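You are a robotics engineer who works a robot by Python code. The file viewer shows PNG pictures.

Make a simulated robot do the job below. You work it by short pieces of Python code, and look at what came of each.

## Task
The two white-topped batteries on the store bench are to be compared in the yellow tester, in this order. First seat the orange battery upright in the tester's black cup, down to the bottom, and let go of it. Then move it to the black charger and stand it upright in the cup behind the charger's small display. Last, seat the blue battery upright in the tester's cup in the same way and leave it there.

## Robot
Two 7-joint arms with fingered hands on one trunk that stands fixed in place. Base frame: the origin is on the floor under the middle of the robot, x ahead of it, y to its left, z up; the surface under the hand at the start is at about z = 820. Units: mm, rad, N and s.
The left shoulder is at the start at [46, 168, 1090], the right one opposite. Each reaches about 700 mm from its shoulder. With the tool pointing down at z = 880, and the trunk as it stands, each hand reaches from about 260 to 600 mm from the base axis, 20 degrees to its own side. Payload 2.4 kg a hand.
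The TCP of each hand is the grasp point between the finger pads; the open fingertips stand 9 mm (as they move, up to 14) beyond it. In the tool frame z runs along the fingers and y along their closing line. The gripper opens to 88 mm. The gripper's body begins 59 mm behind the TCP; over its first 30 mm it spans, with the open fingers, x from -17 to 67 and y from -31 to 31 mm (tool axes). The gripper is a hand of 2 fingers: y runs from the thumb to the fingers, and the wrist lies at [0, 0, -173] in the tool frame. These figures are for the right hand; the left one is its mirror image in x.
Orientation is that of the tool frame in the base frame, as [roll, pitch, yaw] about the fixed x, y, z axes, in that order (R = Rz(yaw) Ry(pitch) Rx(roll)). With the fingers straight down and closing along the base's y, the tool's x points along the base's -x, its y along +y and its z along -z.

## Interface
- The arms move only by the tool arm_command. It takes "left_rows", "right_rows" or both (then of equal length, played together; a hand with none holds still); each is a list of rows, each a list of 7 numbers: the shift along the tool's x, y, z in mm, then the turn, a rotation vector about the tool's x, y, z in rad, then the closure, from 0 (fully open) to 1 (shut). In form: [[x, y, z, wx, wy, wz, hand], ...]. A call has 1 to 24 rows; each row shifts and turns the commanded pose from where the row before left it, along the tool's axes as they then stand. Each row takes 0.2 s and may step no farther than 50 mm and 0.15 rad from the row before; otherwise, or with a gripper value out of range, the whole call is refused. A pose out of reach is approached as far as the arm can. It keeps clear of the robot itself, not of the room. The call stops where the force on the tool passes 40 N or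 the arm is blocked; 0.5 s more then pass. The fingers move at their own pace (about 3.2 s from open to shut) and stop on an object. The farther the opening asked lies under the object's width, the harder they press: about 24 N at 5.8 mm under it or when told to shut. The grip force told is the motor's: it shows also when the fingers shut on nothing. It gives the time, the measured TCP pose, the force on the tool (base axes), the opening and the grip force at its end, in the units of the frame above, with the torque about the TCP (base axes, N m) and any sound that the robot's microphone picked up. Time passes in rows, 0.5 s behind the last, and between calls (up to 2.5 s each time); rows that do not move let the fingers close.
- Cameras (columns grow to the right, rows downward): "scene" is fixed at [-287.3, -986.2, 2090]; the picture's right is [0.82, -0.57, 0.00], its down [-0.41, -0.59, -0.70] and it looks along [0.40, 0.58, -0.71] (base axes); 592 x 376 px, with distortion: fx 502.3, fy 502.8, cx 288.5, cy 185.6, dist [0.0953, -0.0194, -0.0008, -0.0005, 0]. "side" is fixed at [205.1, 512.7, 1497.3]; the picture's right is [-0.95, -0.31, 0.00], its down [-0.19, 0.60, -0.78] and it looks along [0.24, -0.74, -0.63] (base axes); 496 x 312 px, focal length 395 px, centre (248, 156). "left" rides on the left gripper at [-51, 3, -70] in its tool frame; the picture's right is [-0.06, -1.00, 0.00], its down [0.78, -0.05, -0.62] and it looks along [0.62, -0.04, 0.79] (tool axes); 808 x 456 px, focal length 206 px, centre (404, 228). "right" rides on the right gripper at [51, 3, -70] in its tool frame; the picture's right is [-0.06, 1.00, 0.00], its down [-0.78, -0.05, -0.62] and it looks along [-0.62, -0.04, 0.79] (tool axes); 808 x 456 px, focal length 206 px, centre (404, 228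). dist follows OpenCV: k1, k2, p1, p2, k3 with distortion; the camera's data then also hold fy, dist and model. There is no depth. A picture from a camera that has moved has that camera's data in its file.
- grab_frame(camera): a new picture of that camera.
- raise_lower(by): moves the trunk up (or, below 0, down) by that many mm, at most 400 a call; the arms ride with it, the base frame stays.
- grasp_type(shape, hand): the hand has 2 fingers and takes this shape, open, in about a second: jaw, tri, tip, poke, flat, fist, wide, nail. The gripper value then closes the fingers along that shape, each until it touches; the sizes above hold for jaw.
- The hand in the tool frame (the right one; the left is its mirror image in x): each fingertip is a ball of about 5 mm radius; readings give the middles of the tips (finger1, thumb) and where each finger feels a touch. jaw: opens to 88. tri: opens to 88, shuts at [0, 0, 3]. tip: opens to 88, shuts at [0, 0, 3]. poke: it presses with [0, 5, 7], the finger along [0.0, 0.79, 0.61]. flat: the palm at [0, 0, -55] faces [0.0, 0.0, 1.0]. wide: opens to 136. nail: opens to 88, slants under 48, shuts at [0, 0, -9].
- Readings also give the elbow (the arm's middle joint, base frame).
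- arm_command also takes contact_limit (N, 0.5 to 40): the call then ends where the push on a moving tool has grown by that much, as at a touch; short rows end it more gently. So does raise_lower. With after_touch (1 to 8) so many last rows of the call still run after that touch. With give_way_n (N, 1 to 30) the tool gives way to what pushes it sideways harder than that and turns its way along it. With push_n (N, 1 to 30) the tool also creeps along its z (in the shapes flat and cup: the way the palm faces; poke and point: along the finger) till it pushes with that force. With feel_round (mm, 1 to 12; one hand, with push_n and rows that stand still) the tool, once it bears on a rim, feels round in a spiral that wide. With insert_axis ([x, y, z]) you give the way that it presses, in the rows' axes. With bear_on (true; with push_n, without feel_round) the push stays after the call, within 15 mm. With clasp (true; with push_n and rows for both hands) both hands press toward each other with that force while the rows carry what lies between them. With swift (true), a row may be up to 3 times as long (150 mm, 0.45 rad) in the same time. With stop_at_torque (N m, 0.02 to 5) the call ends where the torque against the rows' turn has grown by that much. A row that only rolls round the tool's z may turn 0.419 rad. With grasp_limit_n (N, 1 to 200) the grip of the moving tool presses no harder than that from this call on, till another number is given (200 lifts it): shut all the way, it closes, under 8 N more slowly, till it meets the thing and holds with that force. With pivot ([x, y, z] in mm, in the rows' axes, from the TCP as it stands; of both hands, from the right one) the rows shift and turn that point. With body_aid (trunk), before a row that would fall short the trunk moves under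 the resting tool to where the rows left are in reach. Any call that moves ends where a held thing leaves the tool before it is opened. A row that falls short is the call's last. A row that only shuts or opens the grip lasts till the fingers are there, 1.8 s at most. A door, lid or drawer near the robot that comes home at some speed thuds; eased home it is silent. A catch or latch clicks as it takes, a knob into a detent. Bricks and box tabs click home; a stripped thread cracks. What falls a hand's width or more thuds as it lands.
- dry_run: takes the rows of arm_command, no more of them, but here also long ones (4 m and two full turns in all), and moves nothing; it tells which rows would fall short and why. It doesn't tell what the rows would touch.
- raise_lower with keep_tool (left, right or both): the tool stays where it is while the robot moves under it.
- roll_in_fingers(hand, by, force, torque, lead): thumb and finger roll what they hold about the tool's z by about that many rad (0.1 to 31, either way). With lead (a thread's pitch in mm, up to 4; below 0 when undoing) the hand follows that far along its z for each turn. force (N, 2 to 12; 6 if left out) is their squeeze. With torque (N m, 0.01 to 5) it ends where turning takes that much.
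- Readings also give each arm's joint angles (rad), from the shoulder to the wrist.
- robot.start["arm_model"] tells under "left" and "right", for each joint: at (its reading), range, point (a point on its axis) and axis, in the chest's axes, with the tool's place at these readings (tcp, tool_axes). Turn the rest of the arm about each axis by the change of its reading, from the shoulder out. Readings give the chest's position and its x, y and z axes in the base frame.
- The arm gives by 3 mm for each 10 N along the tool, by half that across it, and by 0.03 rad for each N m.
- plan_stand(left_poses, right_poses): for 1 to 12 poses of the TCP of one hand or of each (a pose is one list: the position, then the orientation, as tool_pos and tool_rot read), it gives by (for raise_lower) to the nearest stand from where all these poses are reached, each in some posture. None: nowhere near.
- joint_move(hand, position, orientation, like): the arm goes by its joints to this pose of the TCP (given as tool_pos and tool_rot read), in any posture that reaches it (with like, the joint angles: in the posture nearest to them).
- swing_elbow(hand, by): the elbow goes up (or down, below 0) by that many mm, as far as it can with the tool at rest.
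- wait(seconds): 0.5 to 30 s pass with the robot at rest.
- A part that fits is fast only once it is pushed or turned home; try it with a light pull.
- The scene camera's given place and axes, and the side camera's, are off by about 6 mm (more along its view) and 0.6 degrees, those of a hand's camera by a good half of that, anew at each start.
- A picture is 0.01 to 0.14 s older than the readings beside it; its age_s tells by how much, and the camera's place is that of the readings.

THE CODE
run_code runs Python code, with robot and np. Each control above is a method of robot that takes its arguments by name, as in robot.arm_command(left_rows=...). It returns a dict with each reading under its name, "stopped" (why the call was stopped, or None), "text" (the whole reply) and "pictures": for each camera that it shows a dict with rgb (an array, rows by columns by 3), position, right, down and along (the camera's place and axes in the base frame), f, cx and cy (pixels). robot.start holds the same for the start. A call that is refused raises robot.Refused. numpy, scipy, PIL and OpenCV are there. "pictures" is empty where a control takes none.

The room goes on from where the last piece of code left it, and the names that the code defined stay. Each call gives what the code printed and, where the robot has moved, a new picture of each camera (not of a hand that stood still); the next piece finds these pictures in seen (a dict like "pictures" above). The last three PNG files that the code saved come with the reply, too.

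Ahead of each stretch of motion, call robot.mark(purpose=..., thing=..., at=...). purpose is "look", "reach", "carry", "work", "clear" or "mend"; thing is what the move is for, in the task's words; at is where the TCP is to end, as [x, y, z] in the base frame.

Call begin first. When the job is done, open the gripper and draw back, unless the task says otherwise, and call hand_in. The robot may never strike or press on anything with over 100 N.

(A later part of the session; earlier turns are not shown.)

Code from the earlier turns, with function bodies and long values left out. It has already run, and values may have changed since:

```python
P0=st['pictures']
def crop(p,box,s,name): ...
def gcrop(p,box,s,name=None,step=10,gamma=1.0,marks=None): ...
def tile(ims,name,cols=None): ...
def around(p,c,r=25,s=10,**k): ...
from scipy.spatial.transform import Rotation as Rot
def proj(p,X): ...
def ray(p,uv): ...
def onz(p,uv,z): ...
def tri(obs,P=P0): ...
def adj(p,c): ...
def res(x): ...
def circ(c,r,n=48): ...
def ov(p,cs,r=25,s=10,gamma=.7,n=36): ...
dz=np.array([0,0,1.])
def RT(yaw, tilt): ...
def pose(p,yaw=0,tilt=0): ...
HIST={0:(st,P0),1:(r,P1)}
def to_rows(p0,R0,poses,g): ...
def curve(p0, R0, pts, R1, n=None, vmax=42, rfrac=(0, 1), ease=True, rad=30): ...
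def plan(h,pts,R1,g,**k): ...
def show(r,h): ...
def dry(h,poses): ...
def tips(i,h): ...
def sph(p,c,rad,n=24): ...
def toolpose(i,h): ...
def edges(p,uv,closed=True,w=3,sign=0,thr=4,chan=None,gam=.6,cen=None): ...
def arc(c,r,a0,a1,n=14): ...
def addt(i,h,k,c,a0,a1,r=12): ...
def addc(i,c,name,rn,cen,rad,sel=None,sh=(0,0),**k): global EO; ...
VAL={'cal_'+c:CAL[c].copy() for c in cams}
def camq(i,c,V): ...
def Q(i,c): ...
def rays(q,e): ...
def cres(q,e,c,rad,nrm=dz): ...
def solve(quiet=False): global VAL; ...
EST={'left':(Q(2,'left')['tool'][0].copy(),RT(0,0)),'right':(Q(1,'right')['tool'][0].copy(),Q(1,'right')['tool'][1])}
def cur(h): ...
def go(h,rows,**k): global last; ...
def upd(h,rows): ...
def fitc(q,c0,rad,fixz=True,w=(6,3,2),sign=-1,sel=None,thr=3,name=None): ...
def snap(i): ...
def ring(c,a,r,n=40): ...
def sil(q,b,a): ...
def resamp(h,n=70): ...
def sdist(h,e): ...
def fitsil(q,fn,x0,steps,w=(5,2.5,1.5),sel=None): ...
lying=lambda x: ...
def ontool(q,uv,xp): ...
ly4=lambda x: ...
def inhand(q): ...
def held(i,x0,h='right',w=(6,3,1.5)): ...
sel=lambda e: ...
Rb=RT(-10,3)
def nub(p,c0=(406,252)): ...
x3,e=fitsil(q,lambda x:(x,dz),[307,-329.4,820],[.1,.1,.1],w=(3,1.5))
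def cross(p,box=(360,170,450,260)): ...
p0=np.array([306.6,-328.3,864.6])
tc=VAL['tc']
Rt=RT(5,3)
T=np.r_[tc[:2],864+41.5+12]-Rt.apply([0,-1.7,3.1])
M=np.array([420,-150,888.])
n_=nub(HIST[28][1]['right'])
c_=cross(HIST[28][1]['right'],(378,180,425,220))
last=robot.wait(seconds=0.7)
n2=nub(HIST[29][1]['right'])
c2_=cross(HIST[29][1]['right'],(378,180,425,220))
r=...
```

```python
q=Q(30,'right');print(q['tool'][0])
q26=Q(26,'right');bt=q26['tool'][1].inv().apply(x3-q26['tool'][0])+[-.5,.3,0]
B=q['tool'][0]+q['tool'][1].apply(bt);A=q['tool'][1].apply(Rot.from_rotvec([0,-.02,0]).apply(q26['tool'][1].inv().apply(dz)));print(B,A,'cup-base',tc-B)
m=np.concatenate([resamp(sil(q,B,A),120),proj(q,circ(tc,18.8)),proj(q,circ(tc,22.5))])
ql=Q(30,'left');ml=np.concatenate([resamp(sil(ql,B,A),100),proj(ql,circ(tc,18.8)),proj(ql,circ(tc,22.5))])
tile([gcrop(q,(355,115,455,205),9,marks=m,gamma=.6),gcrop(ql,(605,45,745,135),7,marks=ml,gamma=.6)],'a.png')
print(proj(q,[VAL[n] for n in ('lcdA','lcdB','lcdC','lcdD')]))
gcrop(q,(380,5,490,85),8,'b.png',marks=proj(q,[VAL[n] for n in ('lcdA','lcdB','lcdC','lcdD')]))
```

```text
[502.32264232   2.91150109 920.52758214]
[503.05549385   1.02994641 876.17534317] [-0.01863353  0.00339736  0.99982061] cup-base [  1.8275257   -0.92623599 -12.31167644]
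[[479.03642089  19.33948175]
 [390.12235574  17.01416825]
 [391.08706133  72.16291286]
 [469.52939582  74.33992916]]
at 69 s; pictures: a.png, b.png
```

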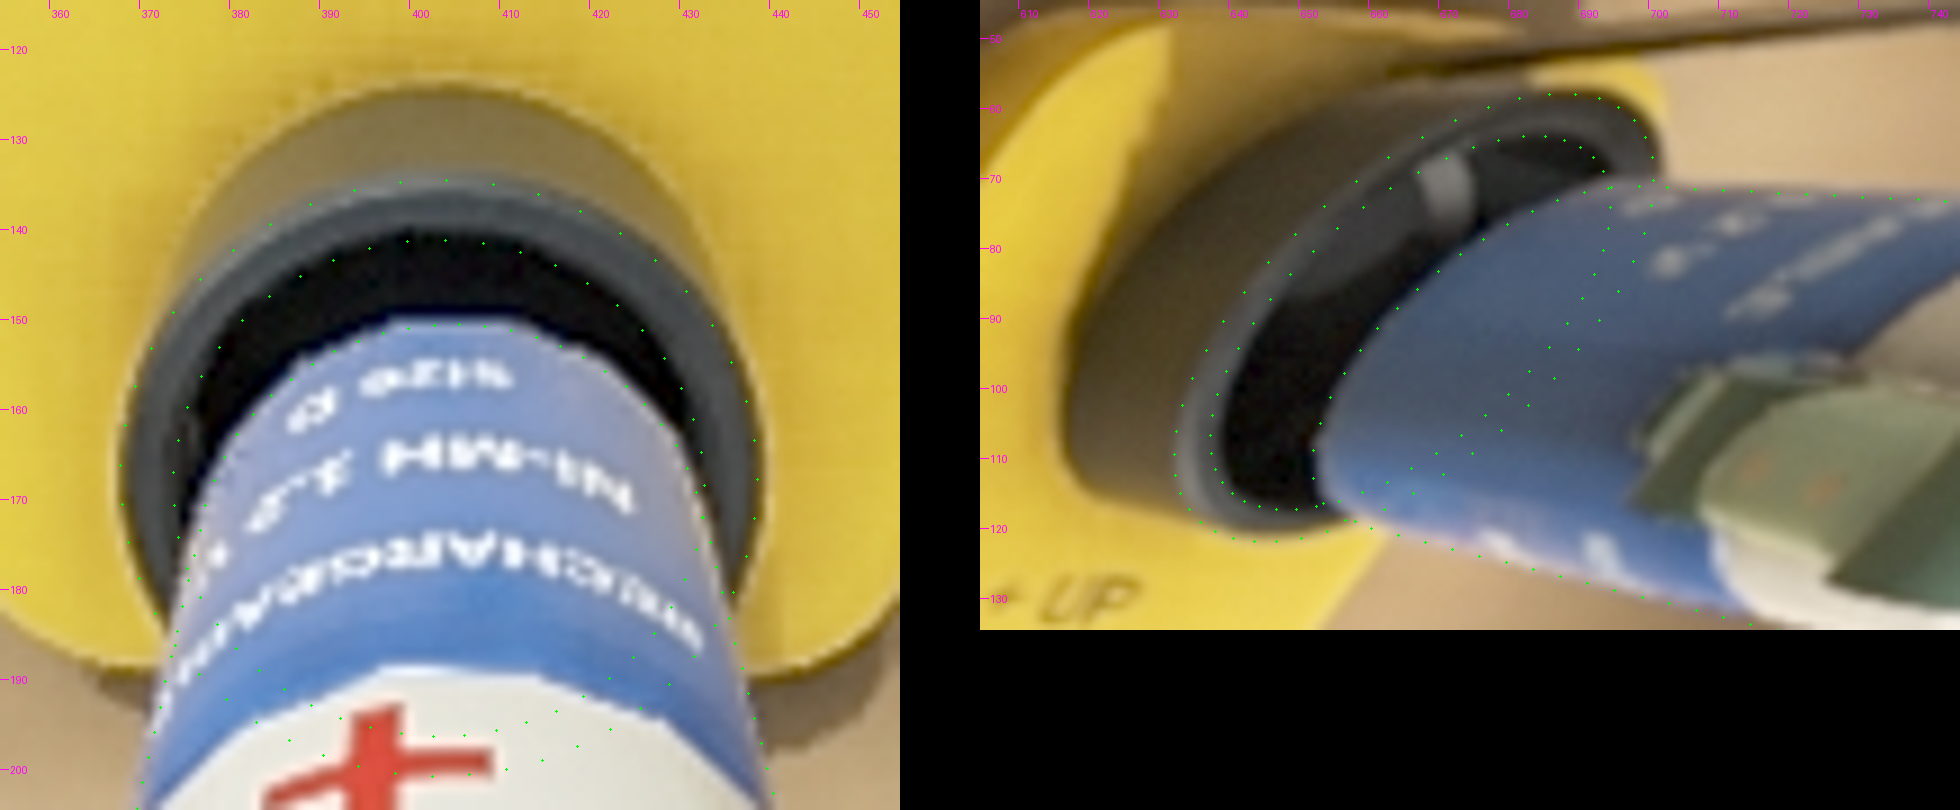

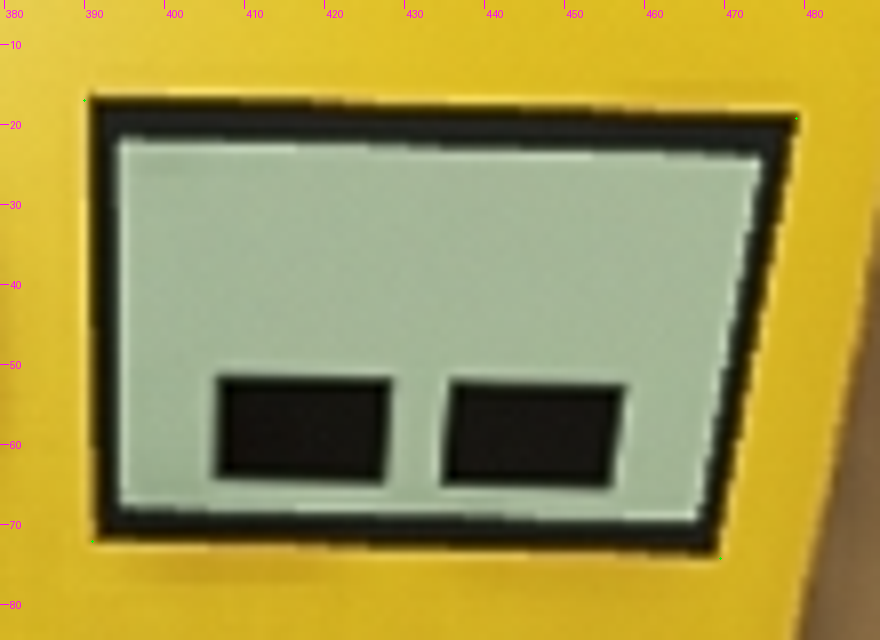

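```python
p0=q['tool'][0].copy();EST['right']=(p0,Rt)
r=go('right',to_rows(p0,Rt,[(p0+np.array([1.7,-.8,-8.5])*t,Rt) for t in (.3,.7,1)],1),contact_limit=2.5)
snap(31);q=Q(31,'right');B=q['tool'][0]+q['tool'][1].apply(bt);hull=sil(q,B,A)
cc,e=fitc(q,tc,18.8,True,w=(3,2,1.5),sign=1,sel=lambda e:sdist(hull,e)<-2.5,thr=3);dd=cc-B;print(dd.round(1),(tc-B).round(1),cross(q,(378,180,425,220)))
gcrop(q,(355,115,455,205),9,'a.png',marks=np.concatenate([e,resamp(hull,120)]),gamma=.6)
if not r['stopped'] and np.linalg.norm(dd[:2])<1.8:
    p0=EST['right'][0].copy();dd[2]=0
    zs=np.cumsum([2,2,2,3,3,3,3,2]+[1.2]*8)
    r=go('right',to_rows(p0,Rt,[(p0-dz*z+dd*.7,Rt) for z in zs],1),contact_limit=3)
    snap(32);q=Q(32,'right');print('base',q['tool'][0]+q['tool'][1].apply(bt),cross(q,(378,180,425,220)))
```

```text
t 70.3 stopped None
   right_tool_pos: [505.9, 2.4, 911.1]
   right_tool_rot: [-3.137, 0.053, -3.057]
   right_force: [-0.5, 0.3, -2.3]
   right_torque: [0.01, 0.03, 0.02]
   right_grip_width: 28.4
   right_grip_force: 5.7
   right_shape: jaw
   right_fingertips: [[0.5, 18.7, 2.5], [-0.1, -21.6, 3.1]]
   right_touch: [[0.2, 14.7, 3.0], [-0.4, -18.2, 3.2]]
   right_joint angles: [2.033, 0.159, -1.703, 1.107, 1.822, -1.592, -0.724]
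   right_elbow: [322.6, -184.6, 1067.1]
   right joints allow a turn about the tool's z of: [3.84, -2.269]
   chest position: [47.3, 0.9, 993.6]
   aimed [504.    2.1 912. ] meas-aim [ 1.9  0.3 -0.9] [ 0.0047 -0.0006  0.0027]
fit [ 5.0551e+02 -3.0000e-01  8.6386e+02] n 27 med 0.27 rel tool [ 3.54 -1.58 47.86]
[-1.6  0.  -3.6] [-2.3  0.4 -3.6] [396.21 200.33]
t 73.5 stopped stopped in row 13 (right hand): the force on the tool changed by as much as was asked; the commanded pose now lies on the row's line, as far along as the tool got
   right_tool_pos: [504.4, 2.0, 889.2]
   right_tool_rot: [-3.137, 0.053, -3.057]
   right_force: [1.1, 0.6, 0.8]
   right_torque: [-0.01, -0.01, 0.01]
   right_grip_width: 28.4
   right_grip_force: 6.4
   right_shape: jaw
   right_fingertips: [[0.5, 18.7, 2.5], [-0.1, -21.6, 3.1]]
   right_touch: [[0.3, 15.1, 3.6], [-0.1, -18.2, 3.0]]
   right_joint angles: [2.021, 0.175, -1.758, 1.155, 1.833, -1.527, -0.703]
   right_elbow: [323.6, -184.6, 1060.2]
   right joints allow a turn about the tool's z of: [3.84, -2.269]
   chest position: [48.1, 1.3, 989.6]
   stopped in row 13 (right hand): the force on the tool changed by as much as was asked; the commanded pose now lies on the row's line, as far along as the tool got
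   aimed [502.9   2.1 882.4] meas-aim [ 1.5 -0.1  6.8] [ 0.0047 -0.0006  0.0027]
base [ 5.05096251e+02 -1.82870283e-01  8.45490213e+02] [396.44 202.37]
at 73 s; pictures: scene, right, side, a.png
```

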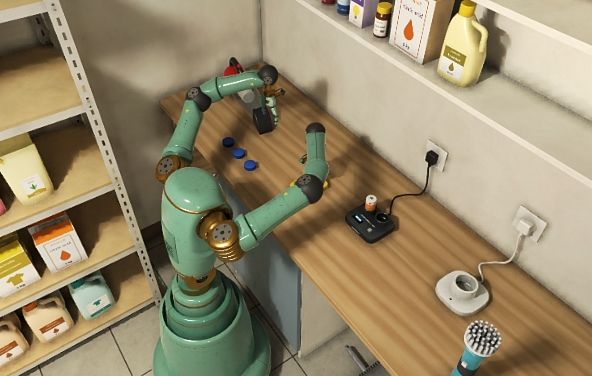

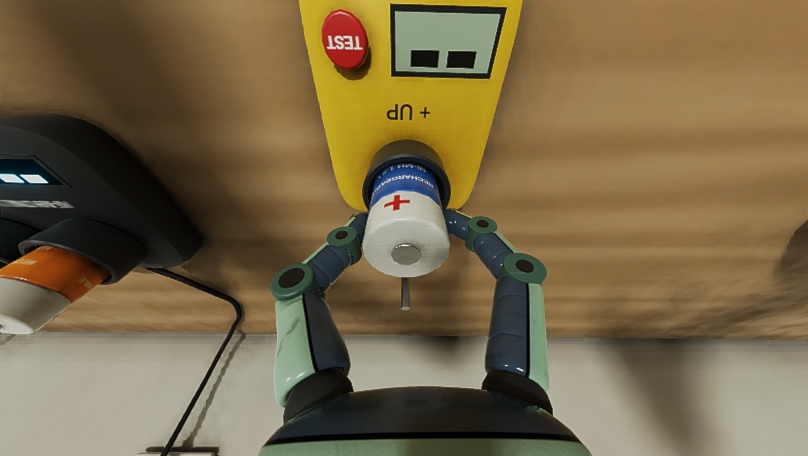

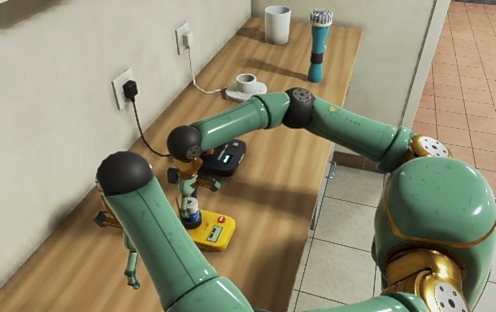

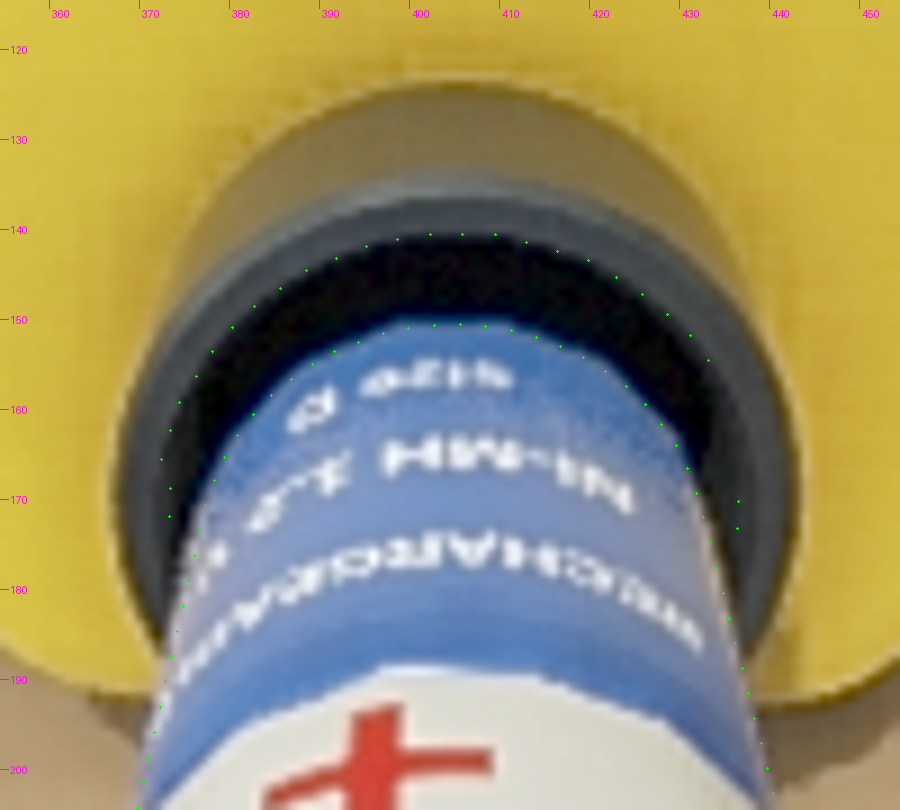

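```python
p0=np.array([504.4,2,889.4]);EST['right']=(p0,Rt)
robot.mark(purpose='clear',thing='blue battery',at=[425,-110,1000])
r=go('right',[[0,0,0,0,0,0,.28]]+plan('right',[p0+dz*70,(425,-110,1000)],RT(0,5),0,vmax=32,rad=30))
snap(33);q=Q(33,'right')
cb,_=fitc(q,[504.9,0,903.3],16.16,False);co,_=fitc(q,[560,-220,908.5],16.16,False)
cl,_=fitc(Q(33,'left'),[504.9,0,903.3],16.16,False);cl9,_=fitc(Q(9,'left'),[504.9,0,903.3],16.16,False)
Bb=np.array([504.9,0.1,844.6]);Bo=np.array([560,-220,849.8])
ims=[]
for c_,s,rad in (('right',5,55),('side',11,25)):
    qq=Q(33,c_)
    for b_ in (Bb,Bo): ims.append(around(qq,proj(qq,b_+30*dz),rad,s,marks=resamp(sil(qq,b_,dz),50),gamma=.7))
tile(ims,'a.png',2)
```

```text
t 77.3 stopped None
   right_tool_pos: [422.6, -112.2, 998.6]
   right_tool_rot: [3.14, 0.088, -3.137]
   right_force: [-0.3, -0.3, 0.0]
   right_torque: [-0.02, -0.02, 0.01]
   right_grip_width: 88.2
   right_grip_force: 0.1
   right_shape: jaw
   right_fingertips: [[-0.5, 49.5, 3.8], [0.0, -50.5, 3.2]]
   right_joint angles: [2.29, 0.646, -1.646, 1.66, 1.957, -1.737, -0.543]
   right_elbow: [262.2, -309.2, 1106.3]
   right joints allow a turn about the tool's z of: [3.84, -2.443]
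   chest position: [46.4, 0.9, 990.8]
   aimed [ 425. -110. 1000.] meas-aim [-2.4 -2.2 -1.4] [-0.002  -0.0007 -0.0046]
fit [499.61  -2.69 906.4 ] n 39 med 0.13 rel tool [-69.1  108.57  98.78]
fit [ 561.89 -220.82  904.91] n 46 med 0.41 rel tool [-130.28 -109.78  105.22]
fit [503.55  -1.35 902.65] n 59 med 0.29 rel tool [ -43.96 -219.1    97.88]
fit [5.0488e+02 8.6000e-01 9.0323e+02] n 59 med 0.22 rel tool [ -45.69 -217.25   98.31]
at 77 s; pictures: scene, right, side, a.png
```

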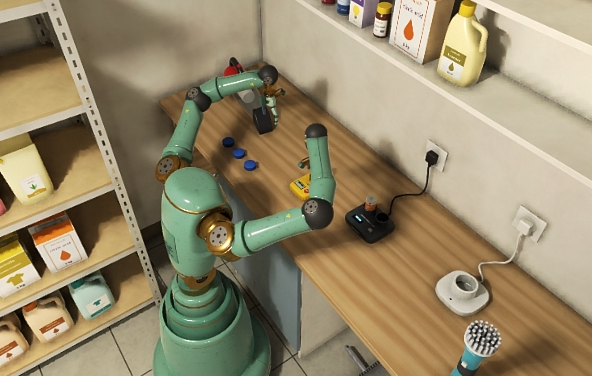

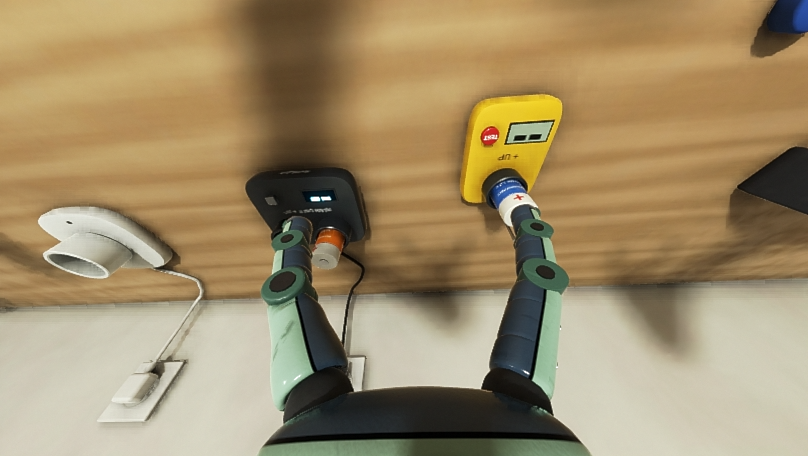

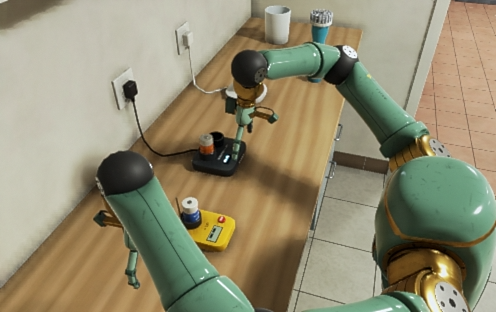

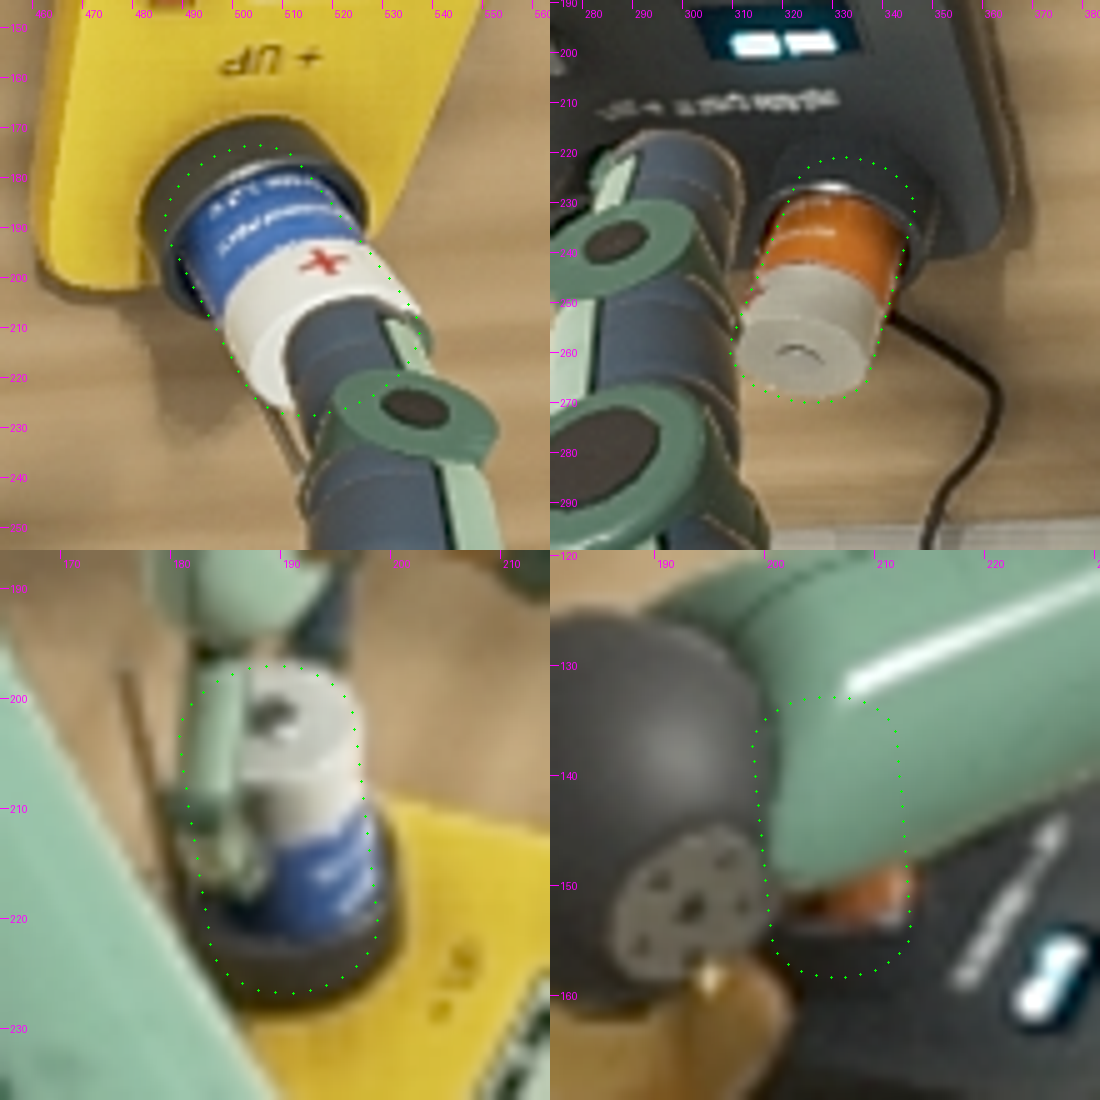

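```python
snap(34);ims=[]
qq=Q(34,'side')
for b_ in (Bb,Bo): ims.append(around(qq,proj(qq,b_+30*dz),25,11,marks=resamp(sil(qq,b_,dz),50),gamma=.7))
qq=Q(34,'left');ims.append(around(qq,proj(qq,Bb+30*dz),90,3,marks=resamp(sil(qq,Bb,dz),50),gamma=.7))
tile(ims,'a.png')
tile([gcrop(P0['scene'],(190,40,560,376),2,step=50),gcrop(seen['scene'],(190,40,560,376),2,step=50)],'b.png')
print(last['left_grip_width'],last['left_tool_pos'],last['right_grip_width'])
```

```text
62.0 [460.4, 217.9, 1000.3] 88.2
at 77 s; pictures: a.png, b.png
```

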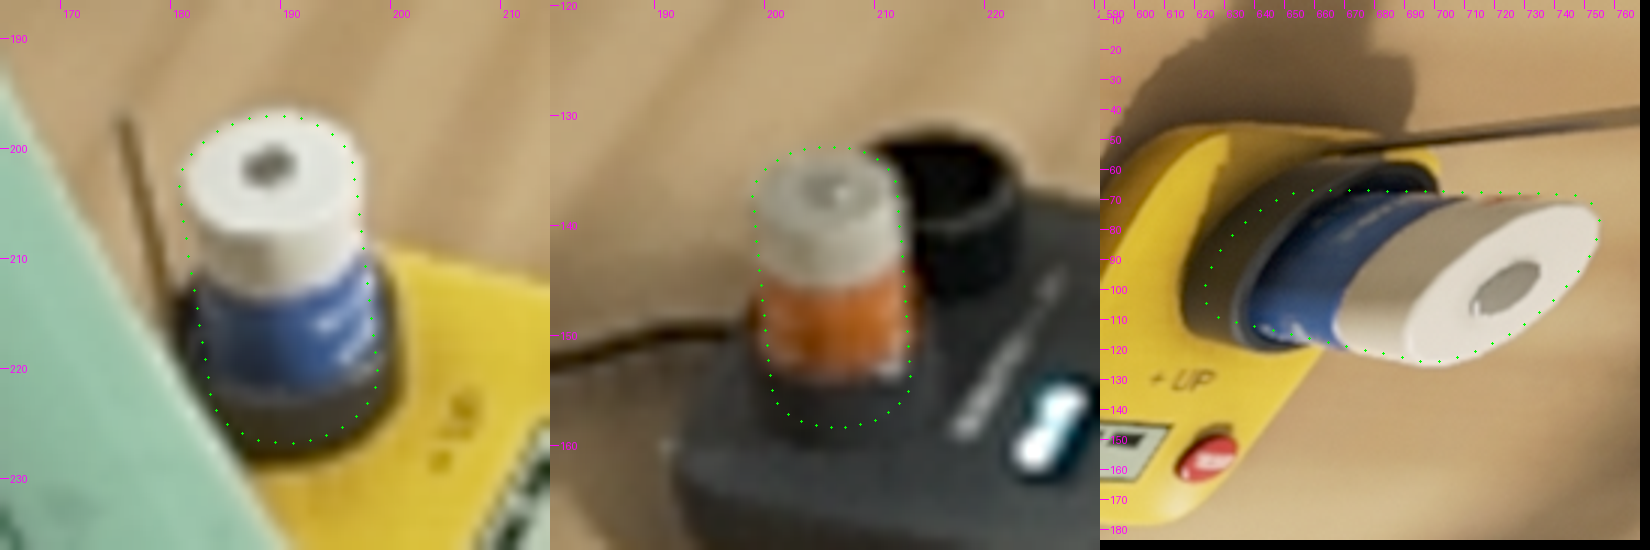

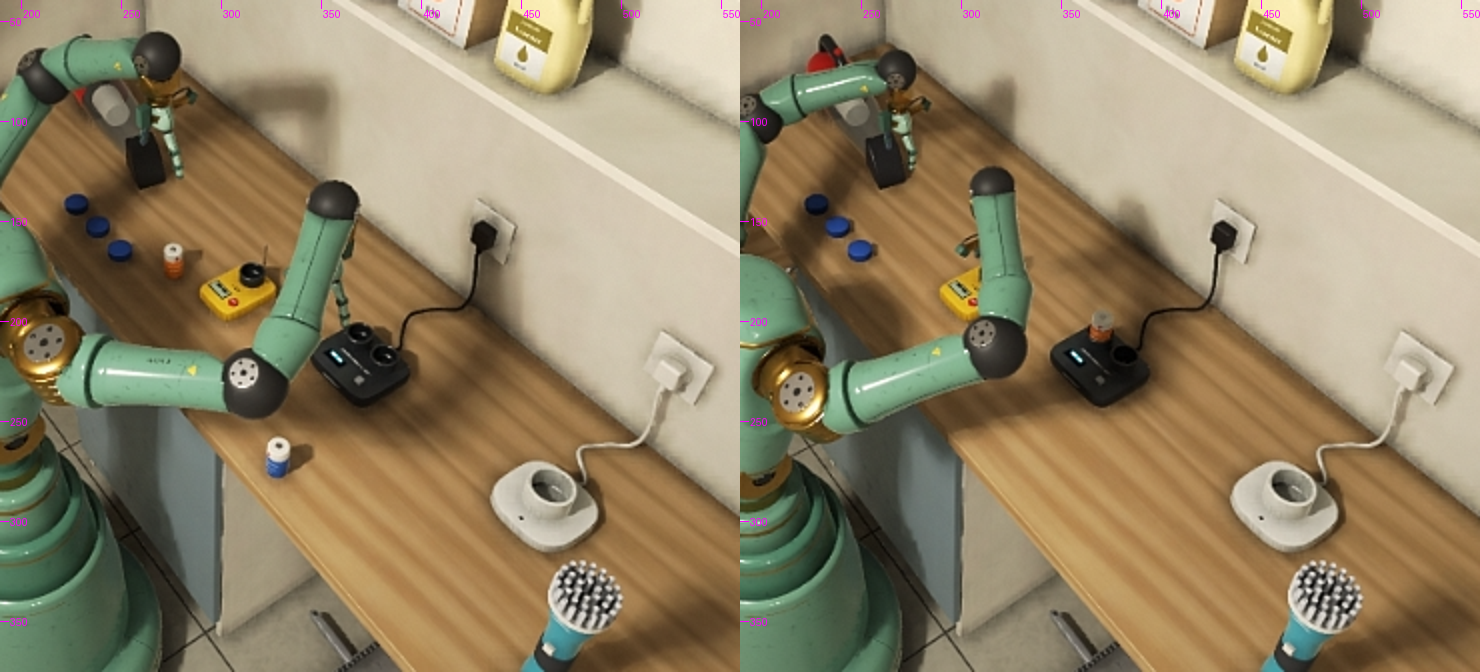

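Request:
hand_in()

```text
Handed in.
```

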